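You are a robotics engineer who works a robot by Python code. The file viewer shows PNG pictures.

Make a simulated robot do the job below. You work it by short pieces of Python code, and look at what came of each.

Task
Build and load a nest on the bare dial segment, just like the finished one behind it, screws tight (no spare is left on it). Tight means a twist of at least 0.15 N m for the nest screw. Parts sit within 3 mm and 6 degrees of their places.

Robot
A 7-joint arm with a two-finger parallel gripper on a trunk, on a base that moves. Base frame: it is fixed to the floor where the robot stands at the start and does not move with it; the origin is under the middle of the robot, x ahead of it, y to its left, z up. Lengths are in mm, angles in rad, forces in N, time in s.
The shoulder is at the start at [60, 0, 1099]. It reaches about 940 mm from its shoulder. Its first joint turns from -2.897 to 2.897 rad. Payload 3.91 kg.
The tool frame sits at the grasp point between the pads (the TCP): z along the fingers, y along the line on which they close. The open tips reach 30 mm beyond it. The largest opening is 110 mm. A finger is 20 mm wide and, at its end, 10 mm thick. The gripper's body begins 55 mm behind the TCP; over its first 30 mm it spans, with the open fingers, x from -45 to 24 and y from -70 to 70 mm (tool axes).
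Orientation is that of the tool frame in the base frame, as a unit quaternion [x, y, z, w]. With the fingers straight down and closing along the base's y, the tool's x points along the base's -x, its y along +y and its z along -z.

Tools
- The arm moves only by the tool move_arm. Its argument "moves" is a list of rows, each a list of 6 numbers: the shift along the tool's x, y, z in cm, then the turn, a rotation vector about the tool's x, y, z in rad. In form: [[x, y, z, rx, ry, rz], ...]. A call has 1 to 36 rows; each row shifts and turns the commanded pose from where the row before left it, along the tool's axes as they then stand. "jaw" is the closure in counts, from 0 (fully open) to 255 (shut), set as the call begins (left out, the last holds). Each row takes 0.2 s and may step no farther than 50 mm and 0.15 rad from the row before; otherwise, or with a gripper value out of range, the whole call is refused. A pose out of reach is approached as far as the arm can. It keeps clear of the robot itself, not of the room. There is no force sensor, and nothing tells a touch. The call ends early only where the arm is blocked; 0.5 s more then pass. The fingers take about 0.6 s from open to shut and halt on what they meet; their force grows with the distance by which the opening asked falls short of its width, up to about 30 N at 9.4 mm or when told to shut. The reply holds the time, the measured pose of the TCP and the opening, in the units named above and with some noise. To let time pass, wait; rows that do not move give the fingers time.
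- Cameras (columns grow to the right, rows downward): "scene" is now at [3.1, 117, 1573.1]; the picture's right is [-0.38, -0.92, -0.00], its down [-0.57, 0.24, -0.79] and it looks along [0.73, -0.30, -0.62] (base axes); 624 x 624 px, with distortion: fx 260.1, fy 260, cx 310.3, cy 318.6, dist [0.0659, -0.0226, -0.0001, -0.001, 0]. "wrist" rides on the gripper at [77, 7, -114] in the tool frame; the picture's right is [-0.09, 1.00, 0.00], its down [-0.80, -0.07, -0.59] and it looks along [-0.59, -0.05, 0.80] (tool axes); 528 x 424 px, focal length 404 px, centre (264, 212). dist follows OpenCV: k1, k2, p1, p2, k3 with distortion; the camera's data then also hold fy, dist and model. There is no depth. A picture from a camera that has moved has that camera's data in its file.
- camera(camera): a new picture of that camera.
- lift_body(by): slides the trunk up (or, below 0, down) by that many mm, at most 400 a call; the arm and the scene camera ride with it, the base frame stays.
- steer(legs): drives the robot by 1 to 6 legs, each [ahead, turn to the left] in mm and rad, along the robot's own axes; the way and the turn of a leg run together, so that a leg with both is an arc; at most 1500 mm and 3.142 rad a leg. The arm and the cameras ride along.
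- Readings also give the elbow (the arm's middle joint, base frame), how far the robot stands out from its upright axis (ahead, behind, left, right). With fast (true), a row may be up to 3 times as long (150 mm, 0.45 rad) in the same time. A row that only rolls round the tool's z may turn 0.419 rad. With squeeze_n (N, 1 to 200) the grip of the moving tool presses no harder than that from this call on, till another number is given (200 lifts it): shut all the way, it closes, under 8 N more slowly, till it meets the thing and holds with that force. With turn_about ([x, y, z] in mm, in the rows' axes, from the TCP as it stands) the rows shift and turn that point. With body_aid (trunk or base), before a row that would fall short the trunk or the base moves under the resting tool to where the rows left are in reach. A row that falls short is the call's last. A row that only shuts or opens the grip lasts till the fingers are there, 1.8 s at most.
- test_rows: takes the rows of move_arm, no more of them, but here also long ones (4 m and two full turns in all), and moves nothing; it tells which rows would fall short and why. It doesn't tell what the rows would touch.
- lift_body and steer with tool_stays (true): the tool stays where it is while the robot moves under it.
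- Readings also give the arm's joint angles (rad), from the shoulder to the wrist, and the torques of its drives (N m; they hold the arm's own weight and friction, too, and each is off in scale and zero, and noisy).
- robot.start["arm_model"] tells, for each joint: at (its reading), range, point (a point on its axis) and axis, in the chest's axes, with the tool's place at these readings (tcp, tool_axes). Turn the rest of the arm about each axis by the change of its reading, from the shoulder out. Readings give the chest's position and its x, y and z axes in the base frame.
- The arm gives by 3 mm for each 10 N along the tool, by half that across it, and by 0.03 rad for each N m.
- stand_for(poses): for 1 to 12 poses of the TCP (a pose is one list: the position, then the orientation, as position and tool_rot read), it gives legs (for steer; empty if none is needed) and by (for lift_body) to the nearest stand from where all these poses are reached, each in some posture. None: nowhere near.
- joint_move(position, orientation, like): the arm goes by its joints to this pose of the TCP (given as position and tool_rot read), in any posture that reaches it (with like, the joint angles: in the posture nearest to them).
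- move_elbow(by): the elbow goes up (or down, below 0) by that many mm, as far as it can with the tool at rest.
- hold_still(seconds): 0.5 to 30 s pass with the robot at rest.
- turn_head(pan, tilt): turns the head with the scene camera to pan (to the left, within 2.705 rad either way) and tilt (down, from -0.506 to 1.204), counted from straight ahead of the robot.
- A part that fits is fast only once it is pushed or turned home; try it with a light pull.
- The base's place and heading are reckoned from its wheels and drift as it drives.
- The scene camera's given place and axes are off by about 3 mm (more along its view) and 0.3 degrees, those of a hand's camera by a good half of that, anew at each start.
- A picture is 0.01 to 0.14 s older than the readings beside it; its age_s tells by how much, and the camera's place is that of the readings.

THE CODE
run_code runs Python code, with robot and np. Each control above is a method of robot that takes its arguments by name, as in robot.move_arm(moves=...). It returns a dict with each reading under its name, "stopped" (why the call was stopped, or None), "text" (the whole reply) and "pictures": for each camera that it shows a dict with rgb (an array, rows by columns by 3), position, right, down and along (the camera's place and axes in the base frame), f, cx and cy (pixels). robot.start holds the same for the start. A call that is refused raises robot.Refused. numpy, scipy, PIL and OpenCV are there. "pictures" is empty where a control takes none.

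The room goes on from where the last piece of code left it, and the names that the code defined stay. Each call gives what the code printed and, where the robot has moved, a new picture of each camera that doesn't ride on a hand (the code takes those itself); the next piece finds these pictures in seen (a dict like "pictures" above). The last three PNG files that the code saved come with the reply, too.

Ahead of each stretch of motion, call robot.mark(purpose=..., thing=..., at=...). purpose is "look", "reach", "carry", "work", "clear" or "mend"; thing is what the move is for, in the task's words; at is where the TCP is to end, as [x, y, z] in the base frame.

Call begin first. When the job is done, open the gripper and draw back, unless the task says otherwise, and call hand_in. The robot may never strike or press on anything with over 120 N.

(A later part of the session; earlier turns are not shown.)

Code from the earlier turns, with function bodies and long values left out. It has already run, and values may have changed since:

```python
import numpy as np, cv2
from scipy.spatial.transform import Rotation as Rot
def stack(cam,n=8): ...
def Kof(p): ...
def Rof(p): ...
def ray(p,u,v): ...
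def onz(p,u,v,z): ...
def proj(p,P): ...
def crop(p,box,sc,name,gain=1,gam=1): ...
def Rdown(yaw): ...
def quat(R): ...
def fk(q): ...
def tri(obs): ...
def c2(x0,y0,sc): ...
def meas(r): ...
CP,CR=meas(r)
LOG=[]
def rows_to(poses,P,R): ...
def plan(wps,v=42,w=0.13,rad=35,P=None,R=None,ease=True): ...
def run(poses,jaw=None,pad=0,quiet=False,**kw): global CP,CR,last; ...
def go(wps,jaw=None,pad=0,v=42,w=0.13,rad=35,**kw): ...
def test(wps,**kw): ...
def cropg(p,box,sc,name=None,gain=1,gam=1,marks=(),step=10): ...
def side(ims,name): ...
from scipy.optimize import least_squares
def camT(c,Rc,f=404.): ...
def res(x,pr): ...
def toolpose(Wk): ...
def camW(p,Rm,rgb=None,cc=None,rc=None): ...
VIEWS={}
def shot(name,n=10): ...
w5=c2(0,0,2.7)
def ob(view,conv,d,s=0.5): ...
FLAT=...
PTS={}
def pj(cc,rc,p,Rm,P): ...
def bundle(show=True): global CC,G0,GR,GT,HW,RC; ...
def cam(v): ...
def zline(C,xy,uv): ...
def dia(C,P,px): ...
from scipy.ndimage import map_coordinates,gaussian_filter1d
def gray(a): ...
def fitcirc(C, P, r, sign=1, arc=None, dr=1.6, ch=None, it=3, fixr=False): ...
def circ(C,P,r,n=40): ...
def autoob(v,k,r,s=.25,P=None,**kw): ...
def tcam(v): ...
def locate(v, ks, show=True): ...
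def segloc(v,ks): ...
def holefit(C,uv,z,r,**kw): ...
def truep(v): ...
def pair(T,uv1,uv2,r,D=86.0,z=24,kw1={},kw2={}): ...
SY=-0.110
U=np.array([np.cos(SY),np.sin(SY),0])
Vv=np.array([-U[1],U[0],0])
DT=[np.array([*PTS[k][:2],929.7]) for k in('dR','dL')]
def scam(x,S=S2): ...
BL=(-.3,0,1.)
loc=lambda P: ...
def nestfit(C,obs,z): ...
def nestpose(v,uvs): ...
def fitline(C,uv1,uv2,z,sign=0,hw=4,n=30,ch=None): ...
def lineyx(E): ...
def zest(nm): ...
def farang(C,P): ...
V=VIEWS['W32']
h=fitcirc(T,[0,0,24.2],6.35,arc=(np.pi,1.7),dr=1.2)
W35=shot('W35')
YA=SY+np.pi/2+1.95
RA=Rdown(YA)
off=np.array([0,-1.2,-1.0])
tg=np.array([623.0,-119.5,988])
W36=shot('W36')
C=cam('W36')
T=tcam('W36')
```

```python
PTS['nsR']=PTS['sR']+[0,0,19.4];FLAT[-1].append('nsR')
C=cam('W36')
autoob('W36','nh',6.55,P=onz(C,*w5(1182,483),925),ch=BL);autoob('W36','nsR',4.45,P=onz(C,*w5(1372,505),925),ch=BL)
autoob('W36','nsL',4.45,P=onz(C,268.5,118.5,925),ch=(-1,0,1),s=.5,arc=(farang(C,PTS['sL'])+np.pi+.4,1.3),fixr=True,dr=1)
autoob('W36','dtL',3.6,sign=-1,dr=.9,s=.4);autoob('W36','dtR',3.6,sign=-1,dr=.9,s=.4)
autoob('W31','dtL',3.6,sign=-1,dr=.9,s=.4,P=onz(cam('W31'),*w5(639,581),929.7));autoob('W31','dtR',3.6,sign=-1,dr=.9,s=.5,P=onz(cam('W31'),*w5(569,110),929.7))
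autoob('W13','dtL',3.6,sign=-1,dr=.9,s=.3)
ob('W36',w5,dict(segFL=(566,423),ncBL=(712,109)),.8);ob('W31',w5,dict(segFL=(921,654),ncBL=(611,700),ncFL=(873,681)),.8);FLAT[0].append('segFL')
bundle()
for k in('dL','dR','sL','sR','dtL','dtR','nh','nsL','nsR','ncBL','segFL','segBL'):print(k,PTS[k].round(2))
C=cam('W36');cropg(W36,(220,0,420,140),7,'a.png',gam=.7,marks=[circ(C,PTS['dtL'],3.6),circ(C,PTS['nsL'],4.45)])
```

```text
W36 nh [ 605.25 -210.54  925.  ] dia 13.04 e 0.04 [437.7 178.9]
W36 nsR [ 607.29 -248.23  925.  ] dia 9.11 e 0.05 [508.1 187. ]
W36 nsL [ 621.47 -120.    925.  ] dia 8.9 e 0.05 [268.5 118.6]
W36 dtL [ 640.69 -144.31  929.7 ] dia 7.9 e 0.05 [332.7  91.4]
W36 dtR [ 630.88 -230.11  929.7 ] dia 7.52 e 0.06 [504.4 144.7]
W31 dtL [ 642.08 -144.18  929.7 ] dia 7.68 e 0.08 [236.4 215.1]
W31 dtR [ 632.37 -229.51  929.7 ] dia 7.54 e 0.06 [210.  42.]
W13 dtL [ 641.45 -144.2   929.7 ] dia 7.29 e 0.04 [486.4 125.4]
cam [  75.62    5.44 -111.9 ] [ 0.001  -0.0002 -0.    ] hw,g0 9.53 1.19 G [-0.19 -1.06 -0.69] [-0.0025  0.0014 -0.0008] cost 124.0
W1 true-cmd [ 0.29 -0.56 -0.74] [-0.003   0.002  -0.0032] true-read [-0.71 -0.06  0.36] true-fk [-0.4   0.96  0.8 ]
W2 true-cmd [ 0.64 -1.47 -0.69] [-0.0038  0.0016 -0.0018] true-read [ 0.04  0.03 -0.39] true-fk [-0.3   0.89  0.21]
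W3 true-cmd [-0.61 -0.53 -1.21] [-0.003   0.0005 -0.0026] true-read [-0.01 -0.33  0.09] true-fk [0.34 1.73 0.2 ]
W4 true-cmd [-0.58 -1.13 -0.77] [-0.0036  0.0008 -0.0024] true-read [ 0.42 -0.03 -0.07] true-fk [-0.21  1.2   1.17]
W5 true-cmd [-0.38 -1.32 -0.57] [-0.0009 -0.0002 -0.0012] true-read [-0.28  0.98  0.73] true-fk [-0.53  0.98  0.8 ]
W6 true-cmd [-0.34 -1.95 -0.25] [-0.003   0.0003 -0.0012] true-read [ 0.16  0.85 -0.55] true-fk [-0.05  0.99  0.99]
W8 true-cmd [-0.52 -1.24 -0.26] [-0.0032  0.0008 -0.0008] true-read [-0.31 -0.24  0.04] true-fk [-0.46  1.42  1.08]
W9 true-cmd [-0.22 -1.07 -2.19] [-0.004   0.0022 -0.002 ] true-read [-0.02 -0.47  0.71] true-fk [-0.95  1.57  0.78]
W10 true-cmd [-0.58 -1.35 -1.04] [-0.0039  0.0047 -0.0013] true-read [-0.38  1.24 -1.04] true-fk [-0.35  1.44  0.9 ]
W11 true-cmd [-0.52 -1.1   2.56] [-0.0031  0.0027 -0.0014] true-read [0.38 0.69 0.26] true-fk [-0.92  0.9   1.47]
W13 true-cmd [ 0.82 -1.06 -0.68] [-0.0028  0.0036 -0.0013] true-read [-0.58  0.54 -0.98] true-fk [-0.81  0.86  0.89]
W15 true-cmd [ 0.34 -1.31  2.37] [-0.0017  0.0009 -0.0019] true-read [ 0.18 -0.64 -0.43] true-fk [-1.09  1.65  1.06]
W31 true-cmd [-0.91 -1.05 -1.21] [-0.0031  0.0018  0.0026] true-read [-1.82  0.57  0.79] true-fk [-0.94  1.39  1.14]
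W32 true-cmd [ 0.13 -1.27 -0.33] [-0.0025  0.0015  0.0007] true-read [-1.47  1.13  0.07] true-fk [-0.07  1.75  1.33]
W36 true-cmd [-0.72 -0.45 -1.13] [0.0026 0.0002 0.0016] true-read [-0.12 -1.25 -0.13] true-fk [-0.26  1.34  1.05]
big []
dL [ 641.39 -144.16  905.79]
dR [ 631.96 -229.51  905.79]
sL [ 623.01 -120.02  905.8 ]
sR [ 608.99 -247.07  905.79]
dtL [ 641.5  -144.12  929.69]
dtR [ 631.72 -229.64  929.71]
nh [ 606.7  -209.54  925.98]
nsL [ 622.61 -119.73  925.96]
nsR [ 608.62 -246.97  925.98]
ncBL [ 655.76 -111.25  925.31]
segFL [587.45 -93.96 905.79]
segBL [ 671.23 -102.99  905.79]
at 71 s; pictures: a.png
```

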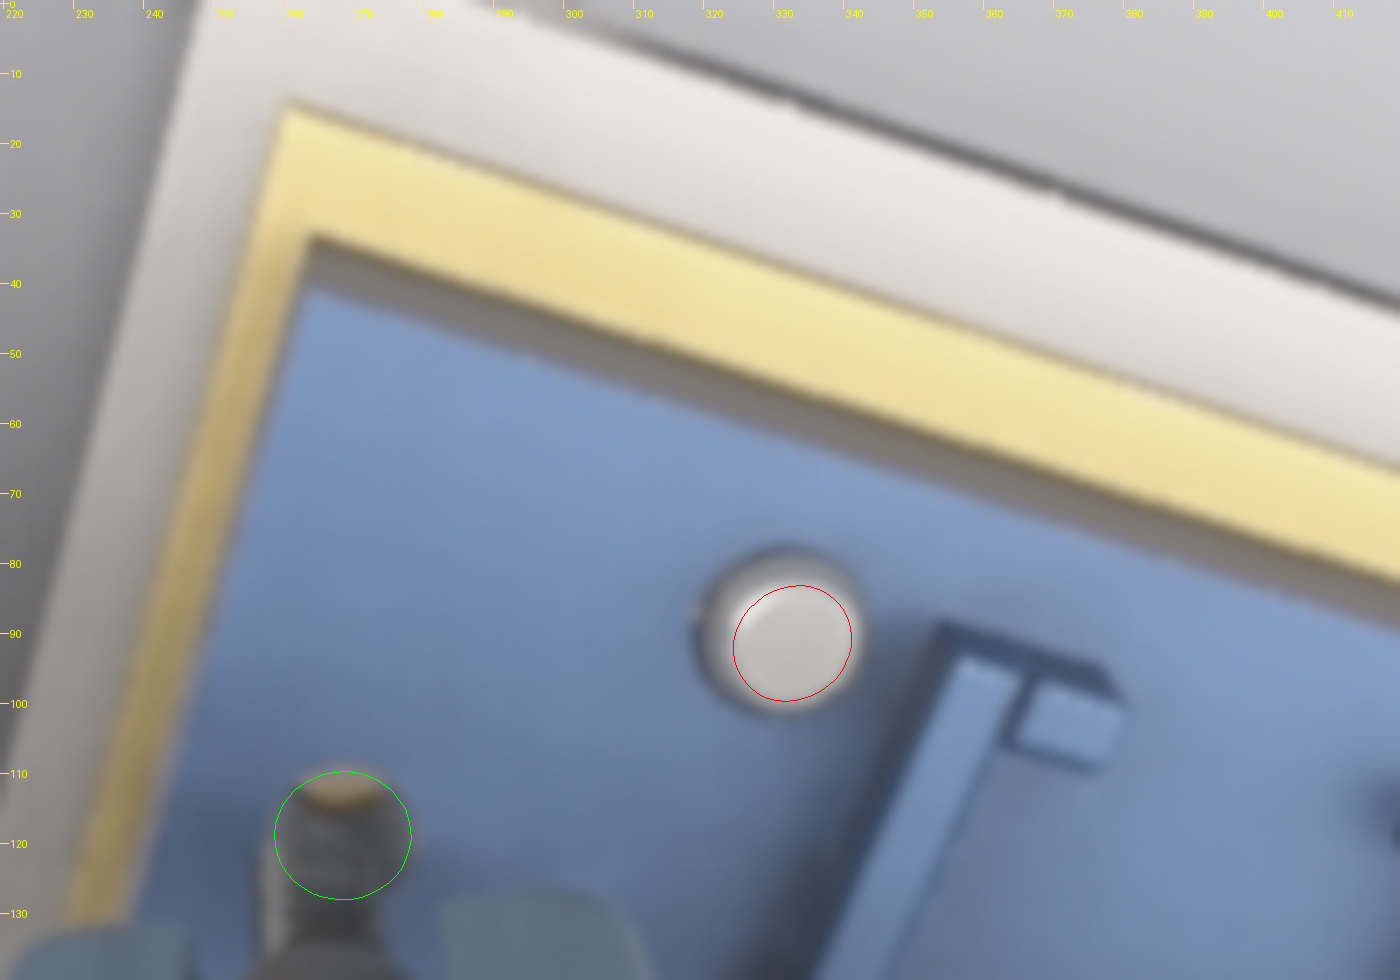

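```python
V=VIEWS['W36'];print('nest hole',V['R'].T@(PTS['nsL']-V['p']),'thread',V['R'].T@(PTS['sL']-V['p']))
T=tcam('W35')
hd=fitcirc(T,[0.4,0,24.2],6.35,arc=(np.pi,1.2),dr=1.0,fixr=True);print('head',hd)
for z in(55,56,57,58):print(z,fitcirc(T,onz(T,264.5,122,z),2.7,arc=(0,1.0),dr=1.2,fixr=True))
for v_ in(122,126,130,133):
    g=gray(VIEWS['W35']['rgb'])[v_,250:280];print(v_,g.round().astype(int))
cropg(W35,(245,100,290,145),22,'a.png',gam=.6,marks=[circ(T,[0.4,-.55,57],2.7),circ(T,[0.4,-.5,55],3.5),circ(T,[0.4,-.1,31.2],6.35)])
```

```text
nest hole [2.00996879e-02 1.18959940e+00 6.19062284e+01] thread [ 0.32228987  1.62407764 82.07002198]
head (array([ 0.72034206,  0.03615507, 24.2       ]), 6.35, np.float64(0.030551882883940167))
55 (array([ 3.62991257, -1.52250755, 55.        ]), 2.7, np.float64(0.15106259087194027))
56 (array([ 3.23412759, -1.54077364, 56.        ]), 2.7, np.float64(0.1543231101897632))
57 (array([ 2.77242775, -1.54741862, 57.        ]), 2.7, np.float64(0.14355683704450495))
58 (array([ 2.34877851, -1.58017144, 58.        ]), 2.7, np.float64(0.13732773133421244))
122 [217 217 218 218 220 215 189 136  78  51  56  71  88  96  94  84  72  63
  54  48  44  52  91 148 192 213 218 217 217 217]
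126 [219 219 219 220 221 203 146  77  48  51  58  69  84  96  98  89  76  64
  56  51  47  45  72 140 197 217 216 215 215 216]
130 [219 219 220 221 221 205 156  92  51  47  53  66  81  95  98  90  77  65
  56  50  45  41  55 106 166 204 216 216 216 217]
133 [220 221 221 222 222 205 156  91  49  44  51  62  78  92  97  90  78  67
  58  50  46  42  42  78 146 199 217 215 214 216]
at 71 s; pictures: a.png
```

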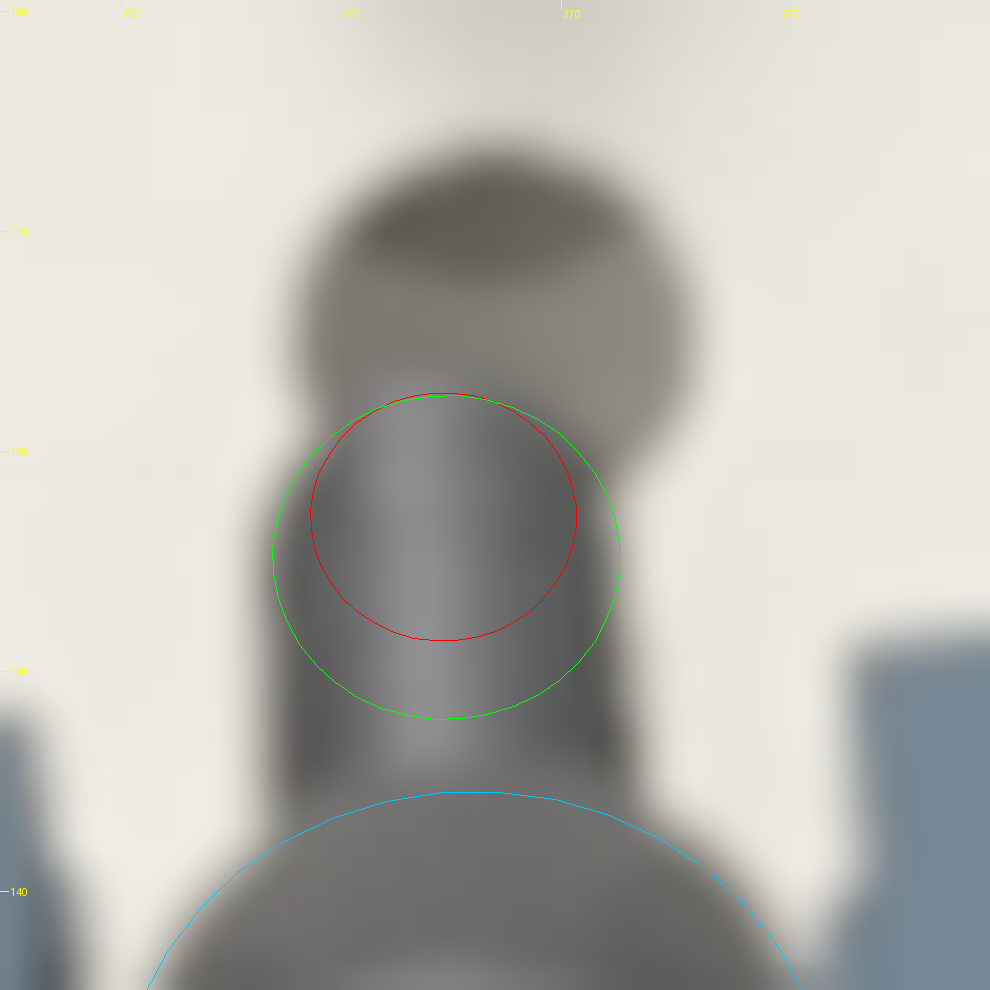

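```python
robot.mark(purpose='carry',thing='first screw into the nest',at=[623,-120,961])
P0=CP+CR@[-0.4,2.0,0]
run([(P0+[0,0,-z],CR) for z in(0.5,3.5,7,11)])
W37=shot('W37',4);e=zest('W37')-CP[2];print(e,last['joint torques'],LOG[-2][2]['joint torques'])
if e<0.8:
    run([(P0+[0,0,-z],CR) for z in(16,21,24.5,27)])
    W38=shot('W38');print(zest('W38'),last['joint torques'])
    autoob('W38','nh',6.55,ch=BL);autoob('W38','dtL',3.6,sign=-1,dr=.9,s=.4);locate('W38',['nh','dtL'])
nm=list(VIEWS)[-1];C=cam(nm);T=tcam(nm)
cropg(C,(235,95,300,185),11,'b.png',gam=.6,marks=[circ(C,PTS['nsL'],4.45),circ(T,hd[0],6.35)])
```

```text
t 72.2 cmd [ 623.1 -120.3  978. ] err [-0.3 -1.2 -1.1] rot [-0.006  0.001  0.002] w 12.4 q [0.155, 0.393, 0.754, 2.243, -0.452, 0.658, -2.611]  
-0.7774387270985699 [-0.07, -11.96, 2.68, -4.72, 0.0, 0.11, -0.05] [0.39, -11.77, 2.86, -4.56, 0.16, -0.07, 0.05]
t 73.1 cmd [ 623.1 -120.3  962. ] err [-0.1 -0.5  1.1] rot [-0.006 -0.001  0.004] w 12.4 q [0.12, 0.426, 0.721, 2.251, -0.496, 0.623, -2.571]  
962.6798185279811 [0.16, -10.69, 1.5, -2.95, -0.08, 0.42, 0.02]
W38 nh [ 606.43 -210.44  925.98] dia 12.94 e 0.05 [452.9 206.5]
W38 dtL [ 641.05 -144.98  929.69] dia 8.03 e 0.07 [337.6 114.3]
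W38 true [ 622.21 -120.19  962.71] true-cmd [-0.93  0.15  0.71] [-0.0048  0.0012  0.0025] res [-0.1  0.4 -0.1 -0.7]
at 73 s; pictures: scene, b.png
```

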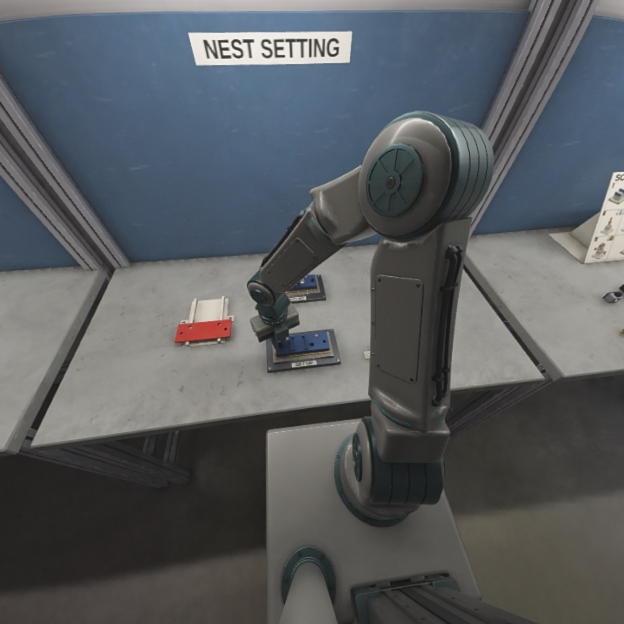

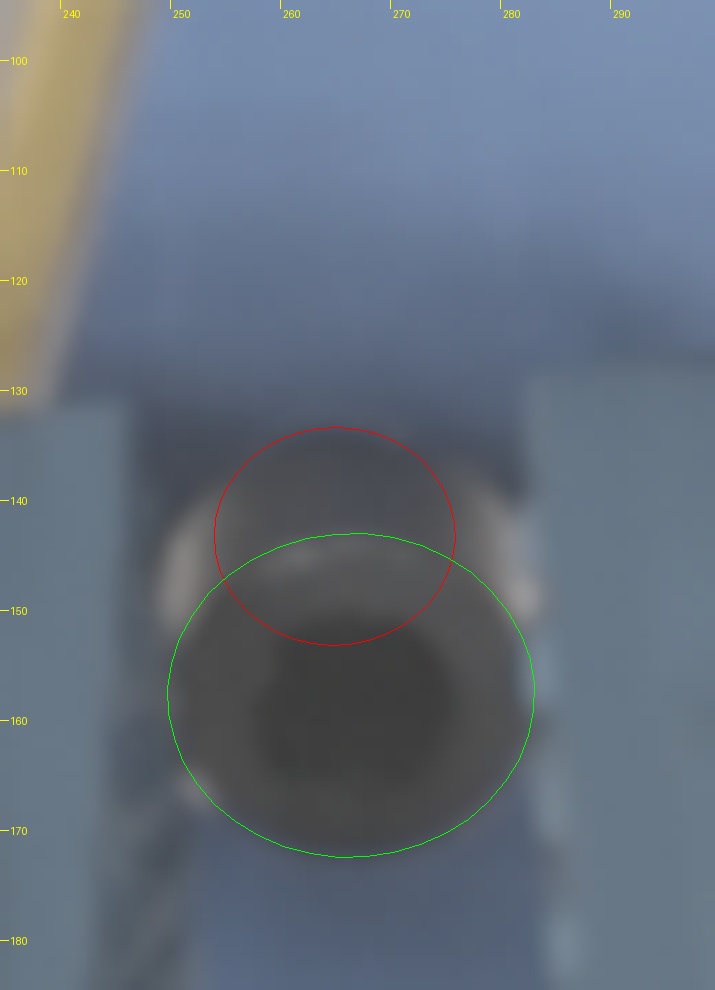

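```python
def roll(total,jaw=None,about=None,step=0.4,quiet=False,**kw):
    global CP,CR,last
    n=int(np.ceil(abs(total)/step-1e-9));st=np.ones(n)
    if n>=3 : n+=1;st=np.ones(n);st[0]=st[-1]=.5
    an=total*st/st.sum()
    a=dict(moves=[[0,0,0,0,0,float(x)] for x in an],**kw)
    if jaw is not None:a['jaw']=int(jaw)
    if about is not None:a['turn_about']=[float(x) for x in about]
    last=robot.move_arm(**a)
    Rn=CR@Rot.from_rotvec([0,0,total]).as_matrix()
    if about is not None: CP=CP+CR@np.array(about)-Rn@np.array(about)
    CR=Rn;p,Rm=meas(last)
    LOG.append((CP.copy(),CR.copy(),{k:v for k,v in last.items() if k!='pictures'}))
    if not quiet or last['stopped']:print('t',last['time'],'cmd',CP.round(1),'err',(p-CP).round(1),'rot',Rot.from_matrix(Rm@CR.T).as_rotvec().round(3),'w',last['width'],'q',last['joint angles'],'tq',last['joint torques'],last['stopped'] or '')
print(robot.test_rows(moves=[[0,0,0,0,0,.4]]*13)['text'])
robot.mark(purpose='work',thing='first screw',at=[623,-120,961.5])
try: roll(5.2,about=[0.5,0,0])
except robot.Refused as e: print('refused',e); roll(5.2)
W39=shot('W39');C=cam('W39');T=tcam('W39');print(zest('W39'))
cropg(C,(0,0,528,280),2.7,'a.png',step=20,marks=[circ(C,PTS[k],3.6) for k in('dtL','dtR')]+[circ(C,PTS['nsR'],4.45),circ(C,PTS['nh'],6.55)])
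cropg(C,(235,95,300,185),11,'b.png',gam=.6,marks=[circ(C,PTS['nsL'],4.45),circ(T,hd[0],6.35)])
```

```text
every row is in reach
t 76.3 cmd [ 623.5 -120.7  962. ] err [-0.8  0.7 -0.7] rot [0.    0.003 0.003] w 12.4 q [-0.927, 0.377, -0.49, 2.251, 0.323, 0.583, 1.854] tq [2.59, -11.96, -2.23, -3.26, -0.4, -0.22, -0.05] 
961.4753515298457
at 76 s; pictures: scene, a.png, b.png
```

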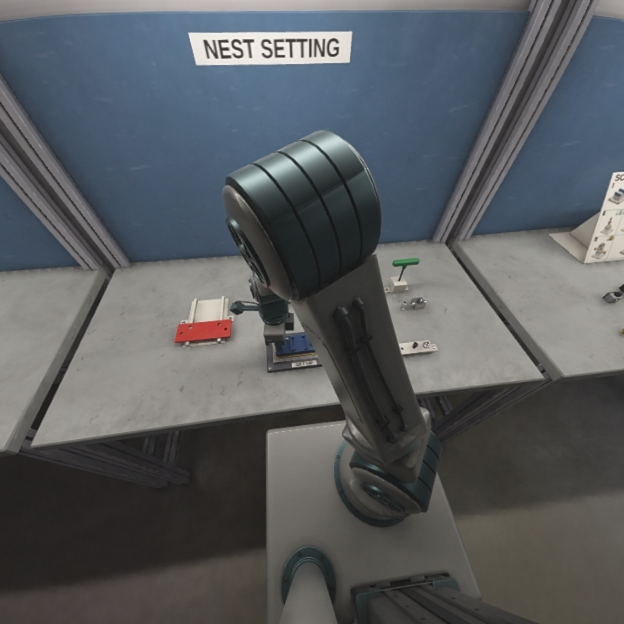

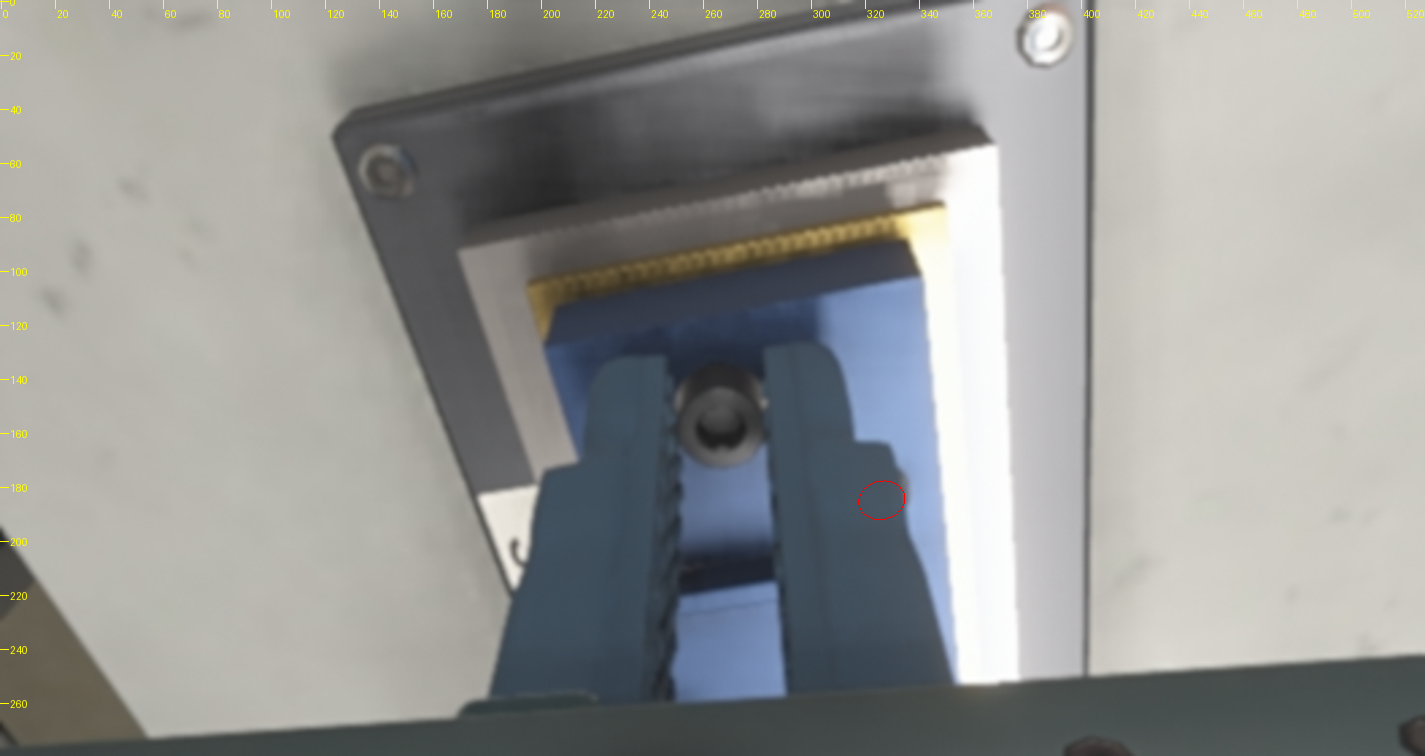

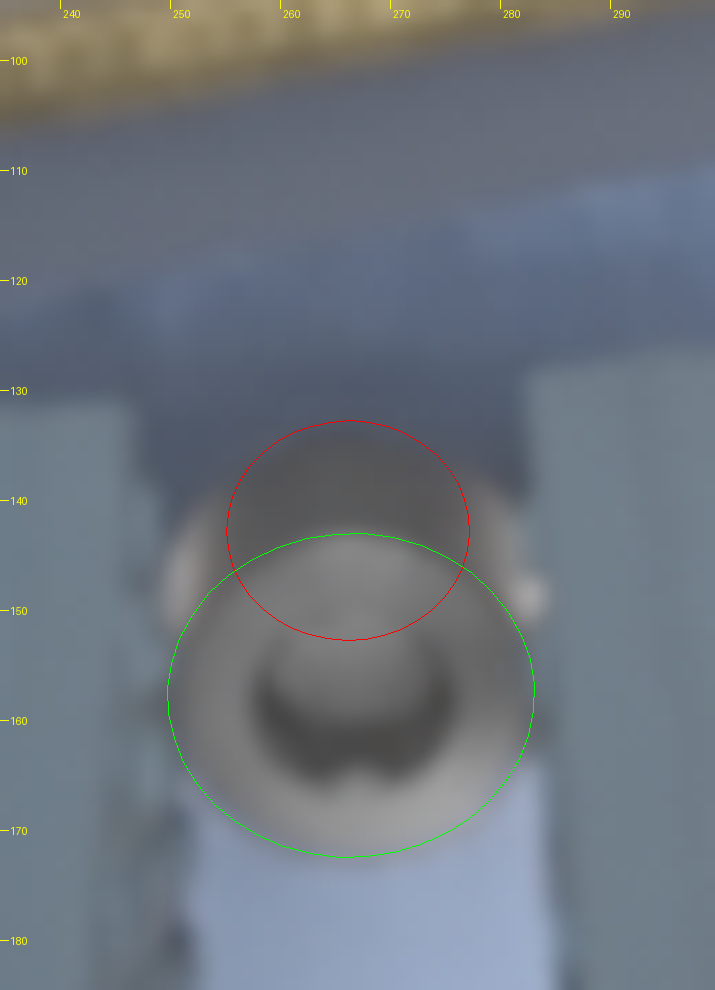

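```python
ob('W39',w5,dict(segFL=(457,252),segBL=(997,146),ncBL=(923,276)),.5);locate('W39',['segFL','segBL','ncBL'])
print(robot.test_rows(moves=[[0,0,0,0,0,.3]]*5)['text'])
run([(CP+[0,0,-1.0],CR@Rot.from_rotvec([0,0,.14]).as_matrix())],quiet=True)
roll(0.94,about=[0.5,0,0])
W40=shot('W40');C=cam('W40');T=tcam('W40');print(zest('W40'))
cropg(C,(0,0,528,280),2.7,'a.png',step=20,marks=[circ(C,PTS[k],3.6) for k in('dtL','dtR')]+[circ(C,PTS['nsR'],4.45),circ(C,PTS['nh'],6.55)]+[proj(C,PTS[k]) for k in('segFL','segBL','ncBL')])
```

```text
W39 true [ 623.19 -119.91  962.1 ] true-cmd [-0.33  0.78  0.1 ] [-0.002   0.0055  0.0041] res [-1.   0.3  0.  -0.7  1.   0.1]
every row is in reach
t 78.4 cmd [ 623.2 -120.4  961. ] err [-0.8  0.4  0. ] rot [-0.     0.002  0.002] w 12.4 q [-1.169, 0.449, -0.78, 2.255, 0.55, 0.632, 2.723] tq [1.37, -10.8, -3.57, -3.3, -0.64, -0.35, 0.01] 
960.7415840506762
at 78 s; pictures: scene, a.png
```

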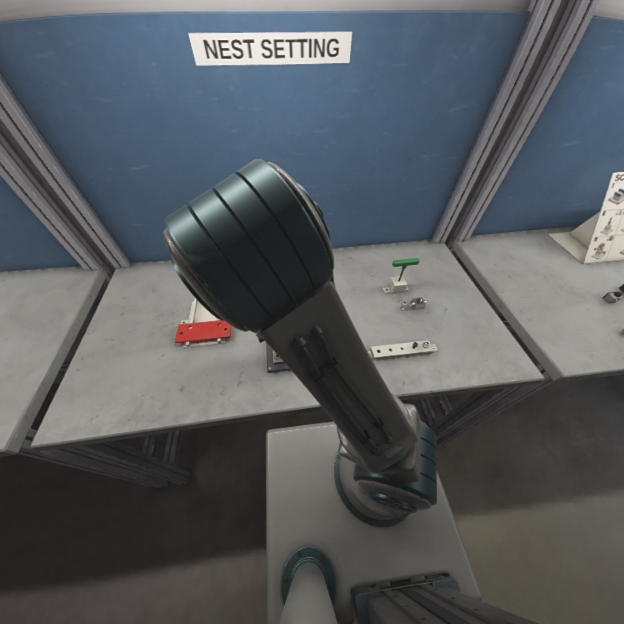

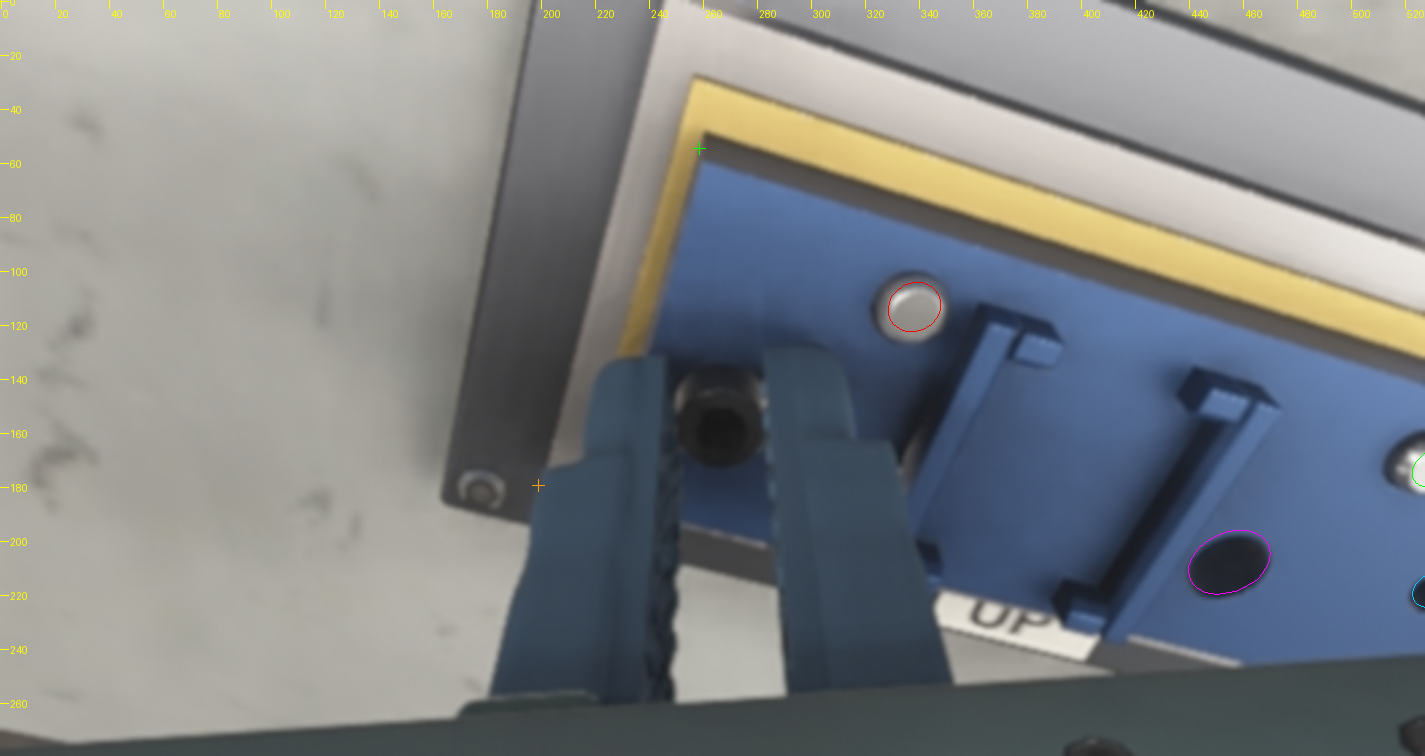

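```python
def nestloc(v):
    autoob(v,'nh',6.55,ch=BL);autoob(v,'dtL',3.7,sign=-1,dr=.9,s=.4);locate(v,['nh','dtL'])
nestloc('W40')
def homog(v1,v2,mask):
    g1=gray(VIEWS[v1]['rgb']).astype(np.float32);g2=gray(VIEWS[v2]['rgb']).astype(np.float32)
    # plane z=926: fit the tool's shift and turn between two views by intensity
    V=VIEWS[v1];C1=cam(v1);vv,uu=np.nonzero(mask);vv=vv[::3];uu=uu[::3]
    d=np.c_[(uu-263.5)/404.4,(vv-211.5)/404.4,np.ones(len(uu))]@Rof(C1);Pw=C1['position']+d*((926-C1['position'][2])/d[:,2])[:,None]
    I1=g1[vv,uu];V2=VIEWS[v2];p2=truep(v2);R2=V2.get('R',V2['Rp'])
    def f(x):
        C2=camW(p2+x[:3],Rot.from_rotvec(x[3:6]).as_matrix()@R2);q=proj(C2,Pw)
        return np.r_[(map_coordinates(g2,[q[:,1],q[:,0]],order=1,mode='nearest')*x[6]+x[7]-I1)/20,x[3:6]/.002]
    o=least_squares(f,[0,0,0,0,0,0,1,0],x_scale=[1,1,1,.005,.005,.005,.1,10],diff_step=None,loss='soft_l1');return p2+o.x[:3],o.x[3:6]
m=np.zeros((424,528),bool);m[100:235,345:500]=1;m[50:125,262:345]=1
print(truep('W38'),homog('W38','W40',m))
T=tcam('W40');print(fitcirc(T,hd[0],6.35,arc=(np.pi,1.2),dr=1.0,fixr=True),fitcirc(tcam('W38'),hd[0],6.35,arc=(np.pi,1.2),dr=1.0,fixr=True))
```

```text
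W40 nh [ 605.85 -209.93  925.98] dia 12.95 e 0.05 [454.7 209.6]
W40 dtL [ 640.52 -144.55  929.69] dia 8.04 e 0.06 [338.6 116.1]
W40 true [ 622.04 -120.42  960.9 ] true-cmd [-1.17 -0.06 -0.1 ] [0.0016 0.0022 0.0022] res [ 0.1  0.3 -0.2 -0.7]
[ 622.2135991  -120.18897446  962.71029037] (array([ 622.04692484, -120.41917509,  960.90179111]), array([1.65530269e-05, 1.42838837e-03, 2.26154712e-04]))
(array([ 0.64085669,  0.18119673, 24.2       ]), 6.35, np.float64(0.0742163122307106)) (array([ 0.6763023 ,  0.15374172, 24.2       ]), 6.35, np.float64(0.08568281143308196))
at 78 s; pictures: none, as the robot has not moved
```

```python
def helix(total,to=None,jaw=None,pad0=0,step=0.4,quiet=False):
    global CP,CR,last
    n=int(np.ceil(abs(total)/step-1e-9));st=np.ones(n)
    if n>=3 : n+=1;st=np.ones(n);st[0]=st[-1]=.5
    s=np.cumsum(st)/st.sum();to=CP.copy() if to is None else np.array(to,float)
    poses=[(CP.copy(),CR)]*pad0+[(CP+(to-CP)*x,CR@Rot.from_rotvec([0,0,total*x]).as_matrix()) for x in s]
    run(poses,jaw=jaw,fast=True,quiet=quiet)
    if not quiet:print('   tq',last['joint torques'])
robot.mark(purpose='work',thing='first screw',at=[623,-120,959.5])
helix(-2*np.pi,to=[623.7,-119.6,962.0],jaw=213,pad0=1)
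W41=shot('W41',6);nestloc('W41');T=tcam('W41');V=VIEWS['W41']
print('head',fitcirc(T,[0,0,24.2],6.35,arc=(np.pi,1.6),dr=1.2),'axis',V['R'].T@(np.array([623.0,-120.0,936.7])-V['p']))
cropg(W41,(235,115,300,185),11,'b.png',gam=.6,marks=[circ(T,[0,0,24.2],6.35)])
```

```text
t 82.4 cmd [ 623.7 -119.6  962. ] err [ 0.2 -1.7 -1.3] rot [-0.006  0.001  0.002] w 18.3 q [0.145, 0.438, 0.749, 2.251, -0.524, 0.63, -2.552]  
   tq [0.06, -12.29, 3.14, -3.91, 0.09, -0.05, 0.02]
W41 nh [ 606.12 -210.2   925.98] dia 12.91 e 0.05 [450.6 209.8]
W41 dtL [ 640.67 -144.78  929.69] dia 8.08 e 0.07 [334.6 117.5]
W41 true [ 622.92 -121.46  960.81] true-cmd [-0.78 -1.86 -1.19] [-0.0061  0.0042  0.0026] res [-0.1  0.5 -0.1 -0.9]
head (array([-0.34633862, -1.24903704, 24.2       ]), np.float64(6.0124242414460936), np.float64(0.03948565195992436)) axis [ 0.61538846 -1.50241619 24.10183651]
at 82 s; pictures: scene, b.png
```

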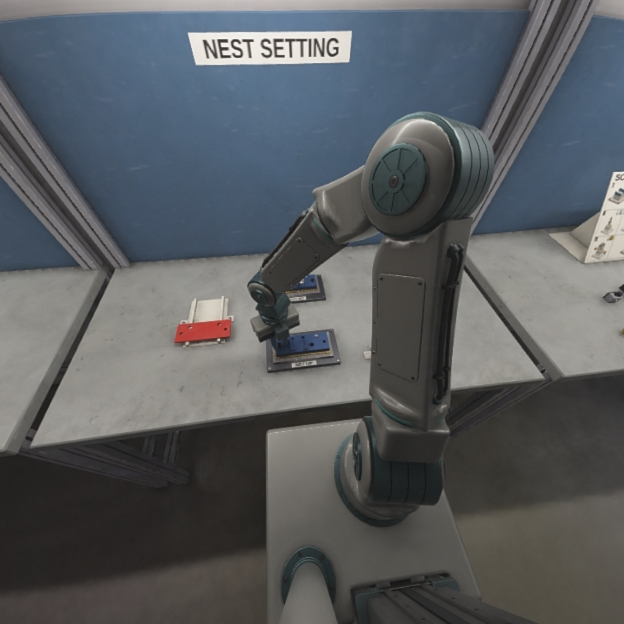

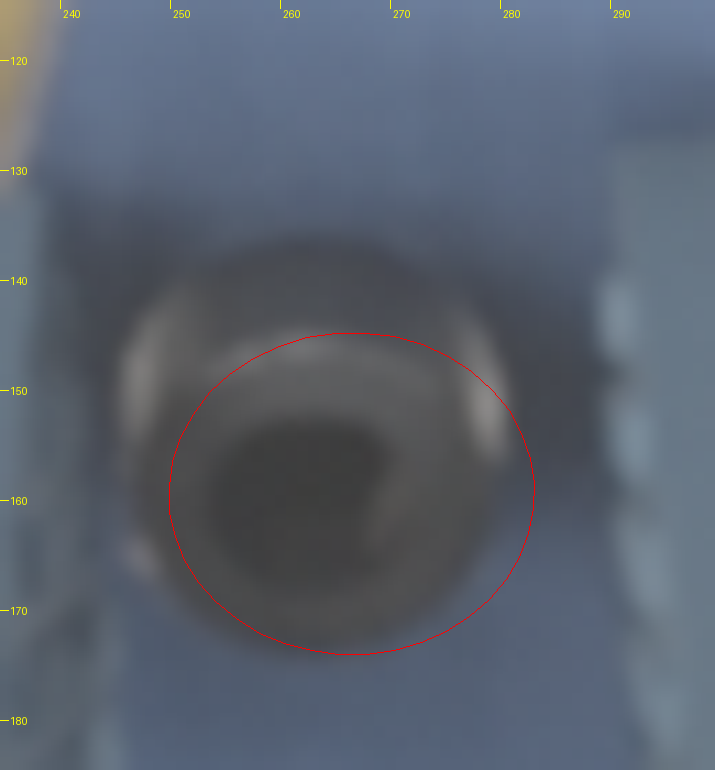

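```python
run([(CP+CR@[0.2,-1.1,0],CR)],jaw=255,pad=1,quiet=True)
W42=shot('W42',6);nestloc('W42');print(fitcirc(tcam('W42'),[0,0,24.2],6.35,arc=(np.pi,1.2),dr=1.0,fixr=True))
helix(2*np.pi,to=[623.9,-119.6,CP[2]-2.2])
W43=shot('W43',6);nestloc('W43');print(fitcirc(tcam('W43'),[0,0,24.2],6.35,arc=(np.pi,1.2),dr=1.0,fixr=True))
T=tcam('W43')
side([cropg(VIEWS[n],(235,115,300,185),10,gam=.5,marks=[circ(T,[0,0,24.2],6.35)]) for n in('W42','W43')],'b.png')
```

```text
W42 nh [ 607.06 -209.69  925.98] dia 12.9 e 0.05 [453.8 209.9]
W42 dtL [ 641.62 -144.5   929.69] dia 7.97 e 0.06 [338.6 117.5]
W42 true [ 622.67 -119.97  960.84] true-cmd [-0.93 -1.48 -1.16] [-0.0064  0.0023  0.0024] res [ 0.1  0.4 -0.3 -0.5]
(array([-0.05071923,  0.43459387, 24.2       ]), 6.35, np.float64(0.09108159046958653))
t 86.7 cmd [ 623.9 -119.6  959.8] err [ 0.6 -1.   0.6] rot [-0.003  0.006 -0.006] w 12.1 q [-1.162, 0.452, -0.773, 2.248, 0.541, 0.637, 2.738]  
   tq [1.04, -12.92, -3.85, -5.25, -0.22, -0.67, -0.02]
W43 nh [ 606.03 -210.88  925.98] dia 13.02 e 0.01 [456.2 210.8]
W43 dtL [ 640.93 -145.27  929.69] dia 8.05 e 0.09 [339.1 118.4]
W43 true [ 622.91 -120.08  959.78] true-cmd [-0.99 -0.48 -0.02] [-0.0008  0.0097 -0.0051] res [-0.1  0.  -0.3 -0.3]
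(array([ 0.05384072, -0.05543419, 24.2       ]), 6.35, np.float64(0.0965164535117875))
at 87 s; pictures: scene, b.png
```

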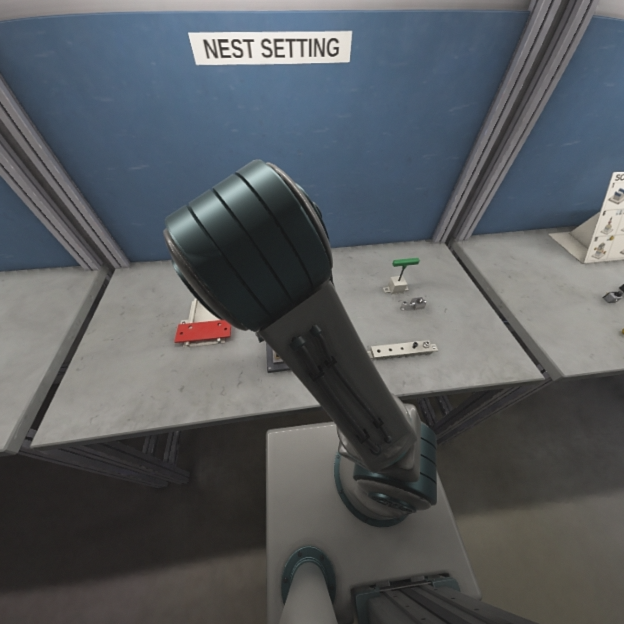

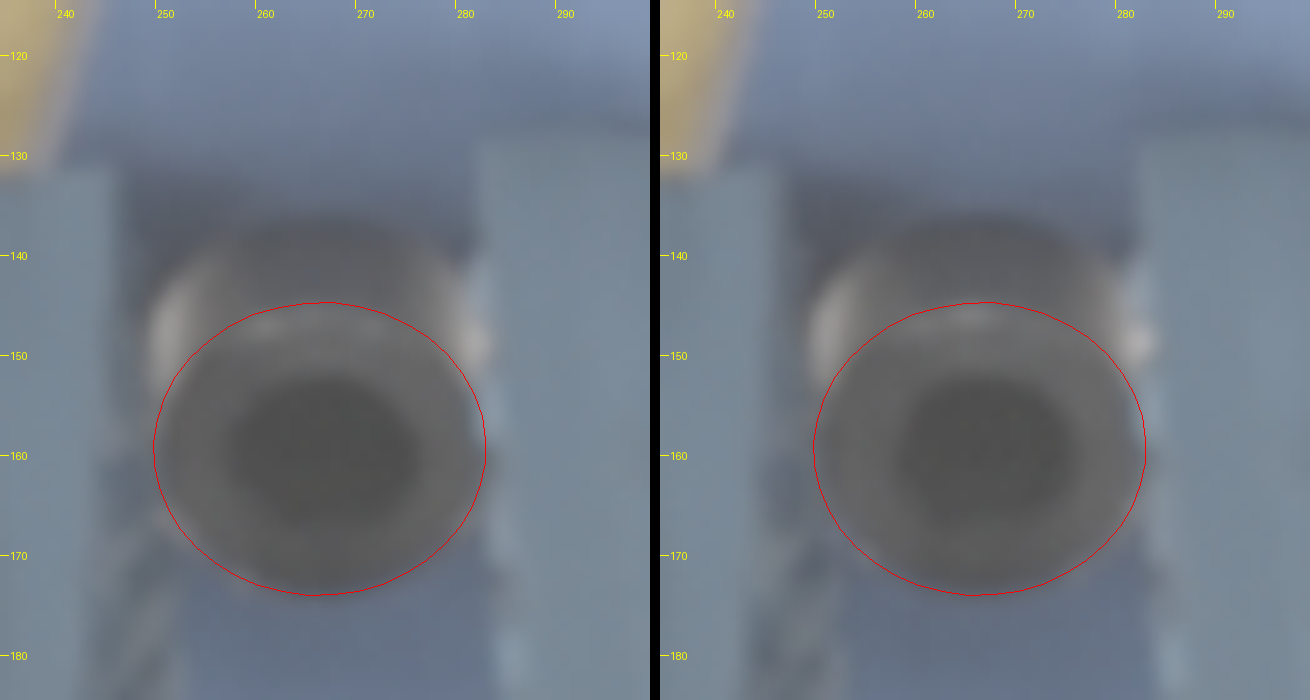

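```python
robot.mark(purpose='work',thing='first screw',at=[623,-120,958.6])
helix(-2*np.pi,to=[623.8,-118.6,961.0],jaw=213,pad0=1)
run([],jaw=255,pad=1,quiet=True)
W44=shot('W44',6);nestloc('W44');print(fitcirc(tcam('W44'),[0,0,24.2],6.35,arc=(np.pi,1.2),dr=1.0,fixr=True))
helix(2*np.pi,to=[623.9,-119.6,CP[2]-1.8])
W45=shot('W45',6);nestloc('W45');print(fitcirc(tcam('W45'),[0,0,24.2],6.35,arc=(np.pi,1.2),dr=1.0,fixr=True))
side([cropg(VIEWS[n],(235,115,300,185),10,gam=.5,marks=[circ(T,[0,0,24.2],6.35)]) for n in('W44','W45')],'b.png')
```

```text
t 91.3 cmd [ 623.8 -118.6  961. ] err [ 0.6 -1.5 -0.1] rot [0.002 0.002 0.005] w 18.1 q [0.145, 0.44, 0.749, 2.251, -0.52, 0.625, -2.557]  
   tq [-0.24, -13.44, 3.12, -4.34, 0.1, 0.1, 0.0]
W44 nh [ 606.47 -209.48  925.98] dia 12.95 e 0.0 [454.5 210.4]
W44 dtL [ 641.2  -144.07  929.69] dia 8.0 e 0.06 [338.7 117.8]
W44 true [ 622.82 -120.02  960.74] true-cmd [-0.98 -1.42 -0.26] [-0.0025  0.0047  0.0007] res [-0.   0.1  0.  -0.2]
(array([ 0.51315109,  0.29016947, 24.2       ]), 6.35, np.float64(0.11688504752863604))
t 95.7 cmd [ 623.9 -119.6  959.2] err [ 0.  -0.2  1. ] rot [ 0.006  0.001 -0.004] w 11.9 q [-1.159, 0.45, -0.773, 2.251, 0.552, 0.632, 2.723]  
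   tq [2.39, -11.33, -3.81, -3.98, -0.61, -0.66, 0.01]
W45 nh [ 606.07 -209.7   925.98] dia 12.98 e 0.05 [455.3 212.6]
W45 dtL [ 641.35 -144.5   929.69] dia 8.08 e 0.07 [339.2 119. ]
W45 true [ 623.37 -120.1   960.53] true-cmd [-0.53 -0.5   1.33] [ 0.0058  0.004  -0.0019] res [ 0.7 -0.7 -1.   0.9]
(array([7.20655952e-01, 1.58543714e-04, 2.42000000e+01]), 6.35, np.float64(0.09501965270539081))
at 96 s; pictures: scene, b.png
```

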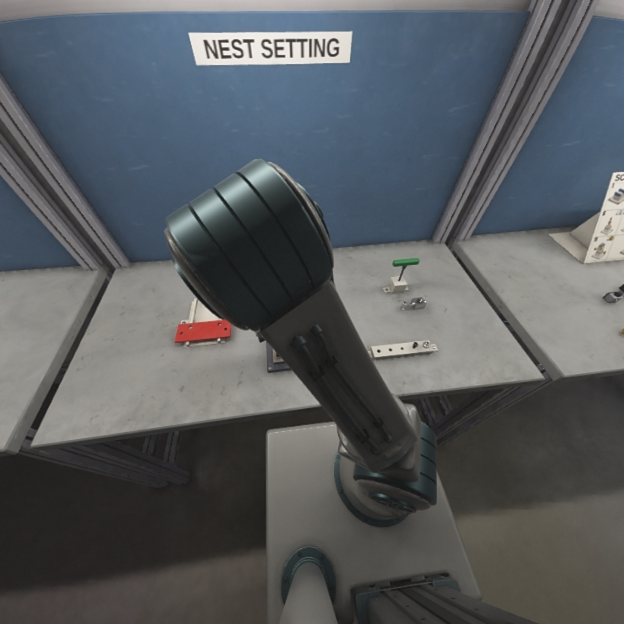

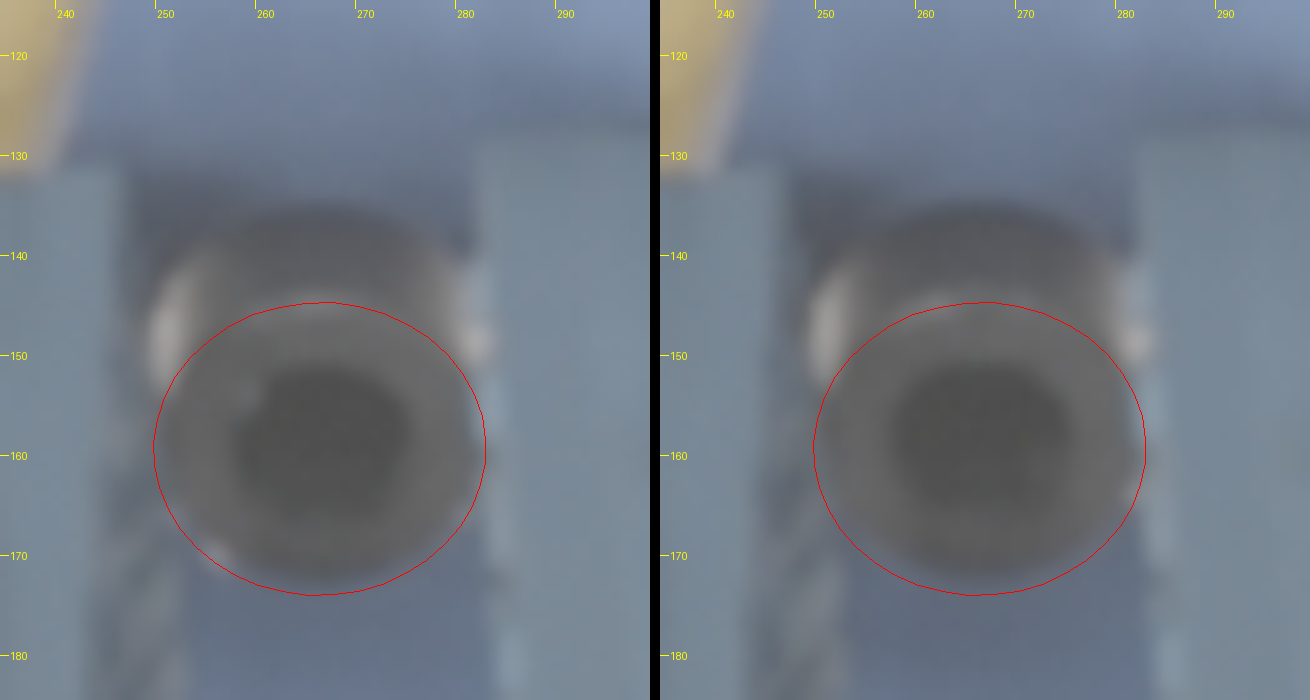

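```python
robot.mark(purpose='work',thing='first screw',at=[623,-120,957.6])
helix(-2*np.pi,to=[623.8,-118.6,959.7],jaw=213,pad0=1)
run([],jaw=255,pad=1,quiet=True)
W46=shot('W46',6);nestloc('W46');print(fitcirc(tcam('W46'),[0,0,24.2],6.35,arc=(np.pi,1.2),dr=1.0,fixr=True))
names=['W46']
for i in range(3):
    helix(2*np.pi/3,to=CP+[0.03,-.33,-.45]);nm='W46_%d'%i;shot(nm,6);names.append(nm)
    if abs(last['joint torques'][6])>0.15:break
side([cropg(VIEWS[n],(240,125,295,180),6.4,gam=.5,marks=[circ(T,[0,0,24.2],6.35)]) for n in names],'b.png')
```

```text
t 99.9 cmd [ 623.8 -118.6  959.7] err [ 0.1 -1.1  0.2] rot [-0.004 -0.003  0.007] w 18.2 q [0.147, 0.447, 0.756, 2.253, -0.543, 0.623, -2.532]  
   tq [-0.12, -12.39, 3.7, -4.28, 0.12, 0.07, 0.04]
W46 nh [ 606.61 -210.54  925.98] dia 13.03 e 0.04 [454.9 212.8]
W46 dtL [ 641.41 -144.77  929.69] dia 8.05 e 0.09 [339.2 119.4]
W46 true [ 622.86 -119.88  959.94] true-cmd [-0.94 -1.28  0.24] [-0.0019 -0.0009  0.0052] res [-0.4  0.1  0.3 -0.2]
(array([ 0.43738009,  0.13122581, 24.2       ]), 6.35, np.float64(0.09665276781273979))
t 102.3 cmd [ 623.8 -118.9  959.2] err [-0.5 -0.8 -1.2] rot [0.002 0.001 0.   ] w 11.8 q [-0.271, 0.354, 0.26, 2.255, -0.169, 0.552, -0.789]  
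   tq [-0.41, -13.92, 1.31, -4.37, 0.17, -0.09, -0.06]
t 104.1 cmd [ 623.9 -119.3  958.8] err [ 0.3 -0.5  0.1] rot [ 0.001  0.002 -0.005] w 11.8 q [-0.74, 0.354, -0.272, 2.253, 0.183, 0.555, 0.979]  
   tq [1.37, -12.81, -1.66, -4.47, -0.18, -0.41, 0.03]
t 105.8 cmd [ 623.9 -119.6  958.4] err [ 0.3 -0.5  1.7] rot [ 0.004  0.003 -0.004] w 11.5 q [-1.164, 0.454, -0.777, 2.251, 0.557, 0.63, 2.721]  
   tq [0.47, -11.71, -2.55, -3.77, -0.15, -0.12, -0.01]
at 106 s; pictures: scene, b.png
```

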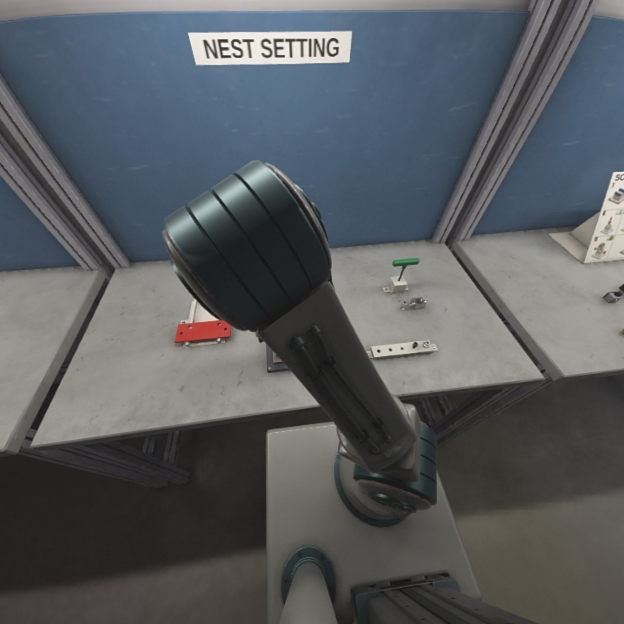

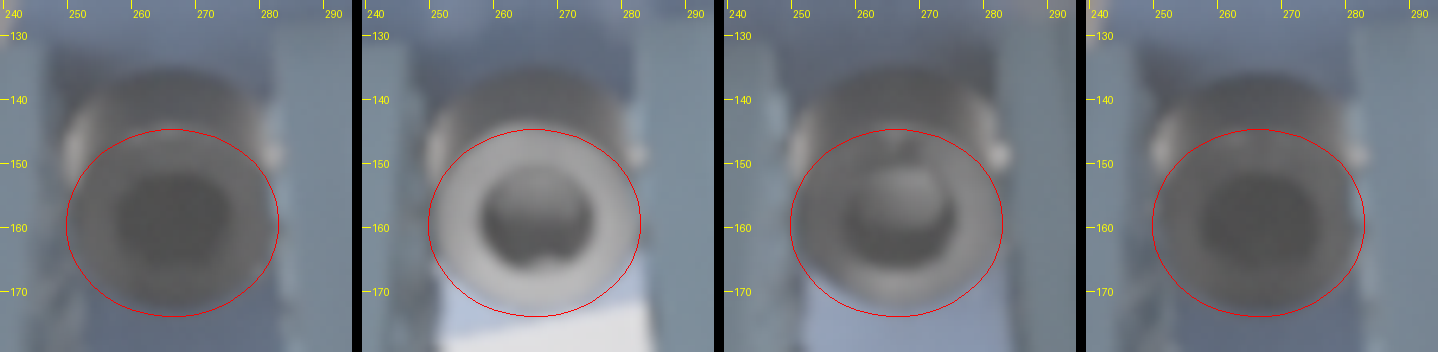

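```python
nestloc('W46_2');print(fitcirc(tcam('W46_2'),[0,0,24.2],6.35,arc=(np.pi,1.2),dr=1.0,fixr=True))
VIEWS['W46_2']['rgb']=stack('wrist',24)['rgb']
def enh(nm,box,sc,lo=None,hi=None):
    a=gray(VIEWS[nm]['rgb']);c=a[box[1]:box[3],box[0]:box[2]];k=a[146:172,254:279]
    lo=k.min() if lo is None else lo;hi=np.percentile(k,97) if hi is None else hi
    g=np.clip((a-lo)/(hi-lo),0,1)*255;return cropg(dict(rgb=np.dstack([g]*3)),box,sc)
side([enh(n,(243,128,290,180),7.4) for n in('W42','W43','W44','W45')],'a.png')
side([enh(n,(243,128,290,180),7.4) for n in('W46','W46_0','W46_1','W46_2')],'b.png')
```

```text
W46_2 nh [ 605.76 -210.21  925.98] dia 12.99 e 0.05 [456.1 214.9]
W46_2 dtL [ 640.87 -144.76  929.69] dia 8.07 e 0.07 [339.4 121.4]
W46_2 true [ 623.52 -120.06  959.07] true-cmd [-0.37 -0.47  0.72] [ 0.0042  0.0021 -0.0006] res [ 0.3 -0.4 -0.6  0.3]
(array([ 0.29777673,  0.03830051, 24.2       ]), 6.35, np.float64(0.12368313928270605))
at 106 s; pictures: a.png, b.png
```

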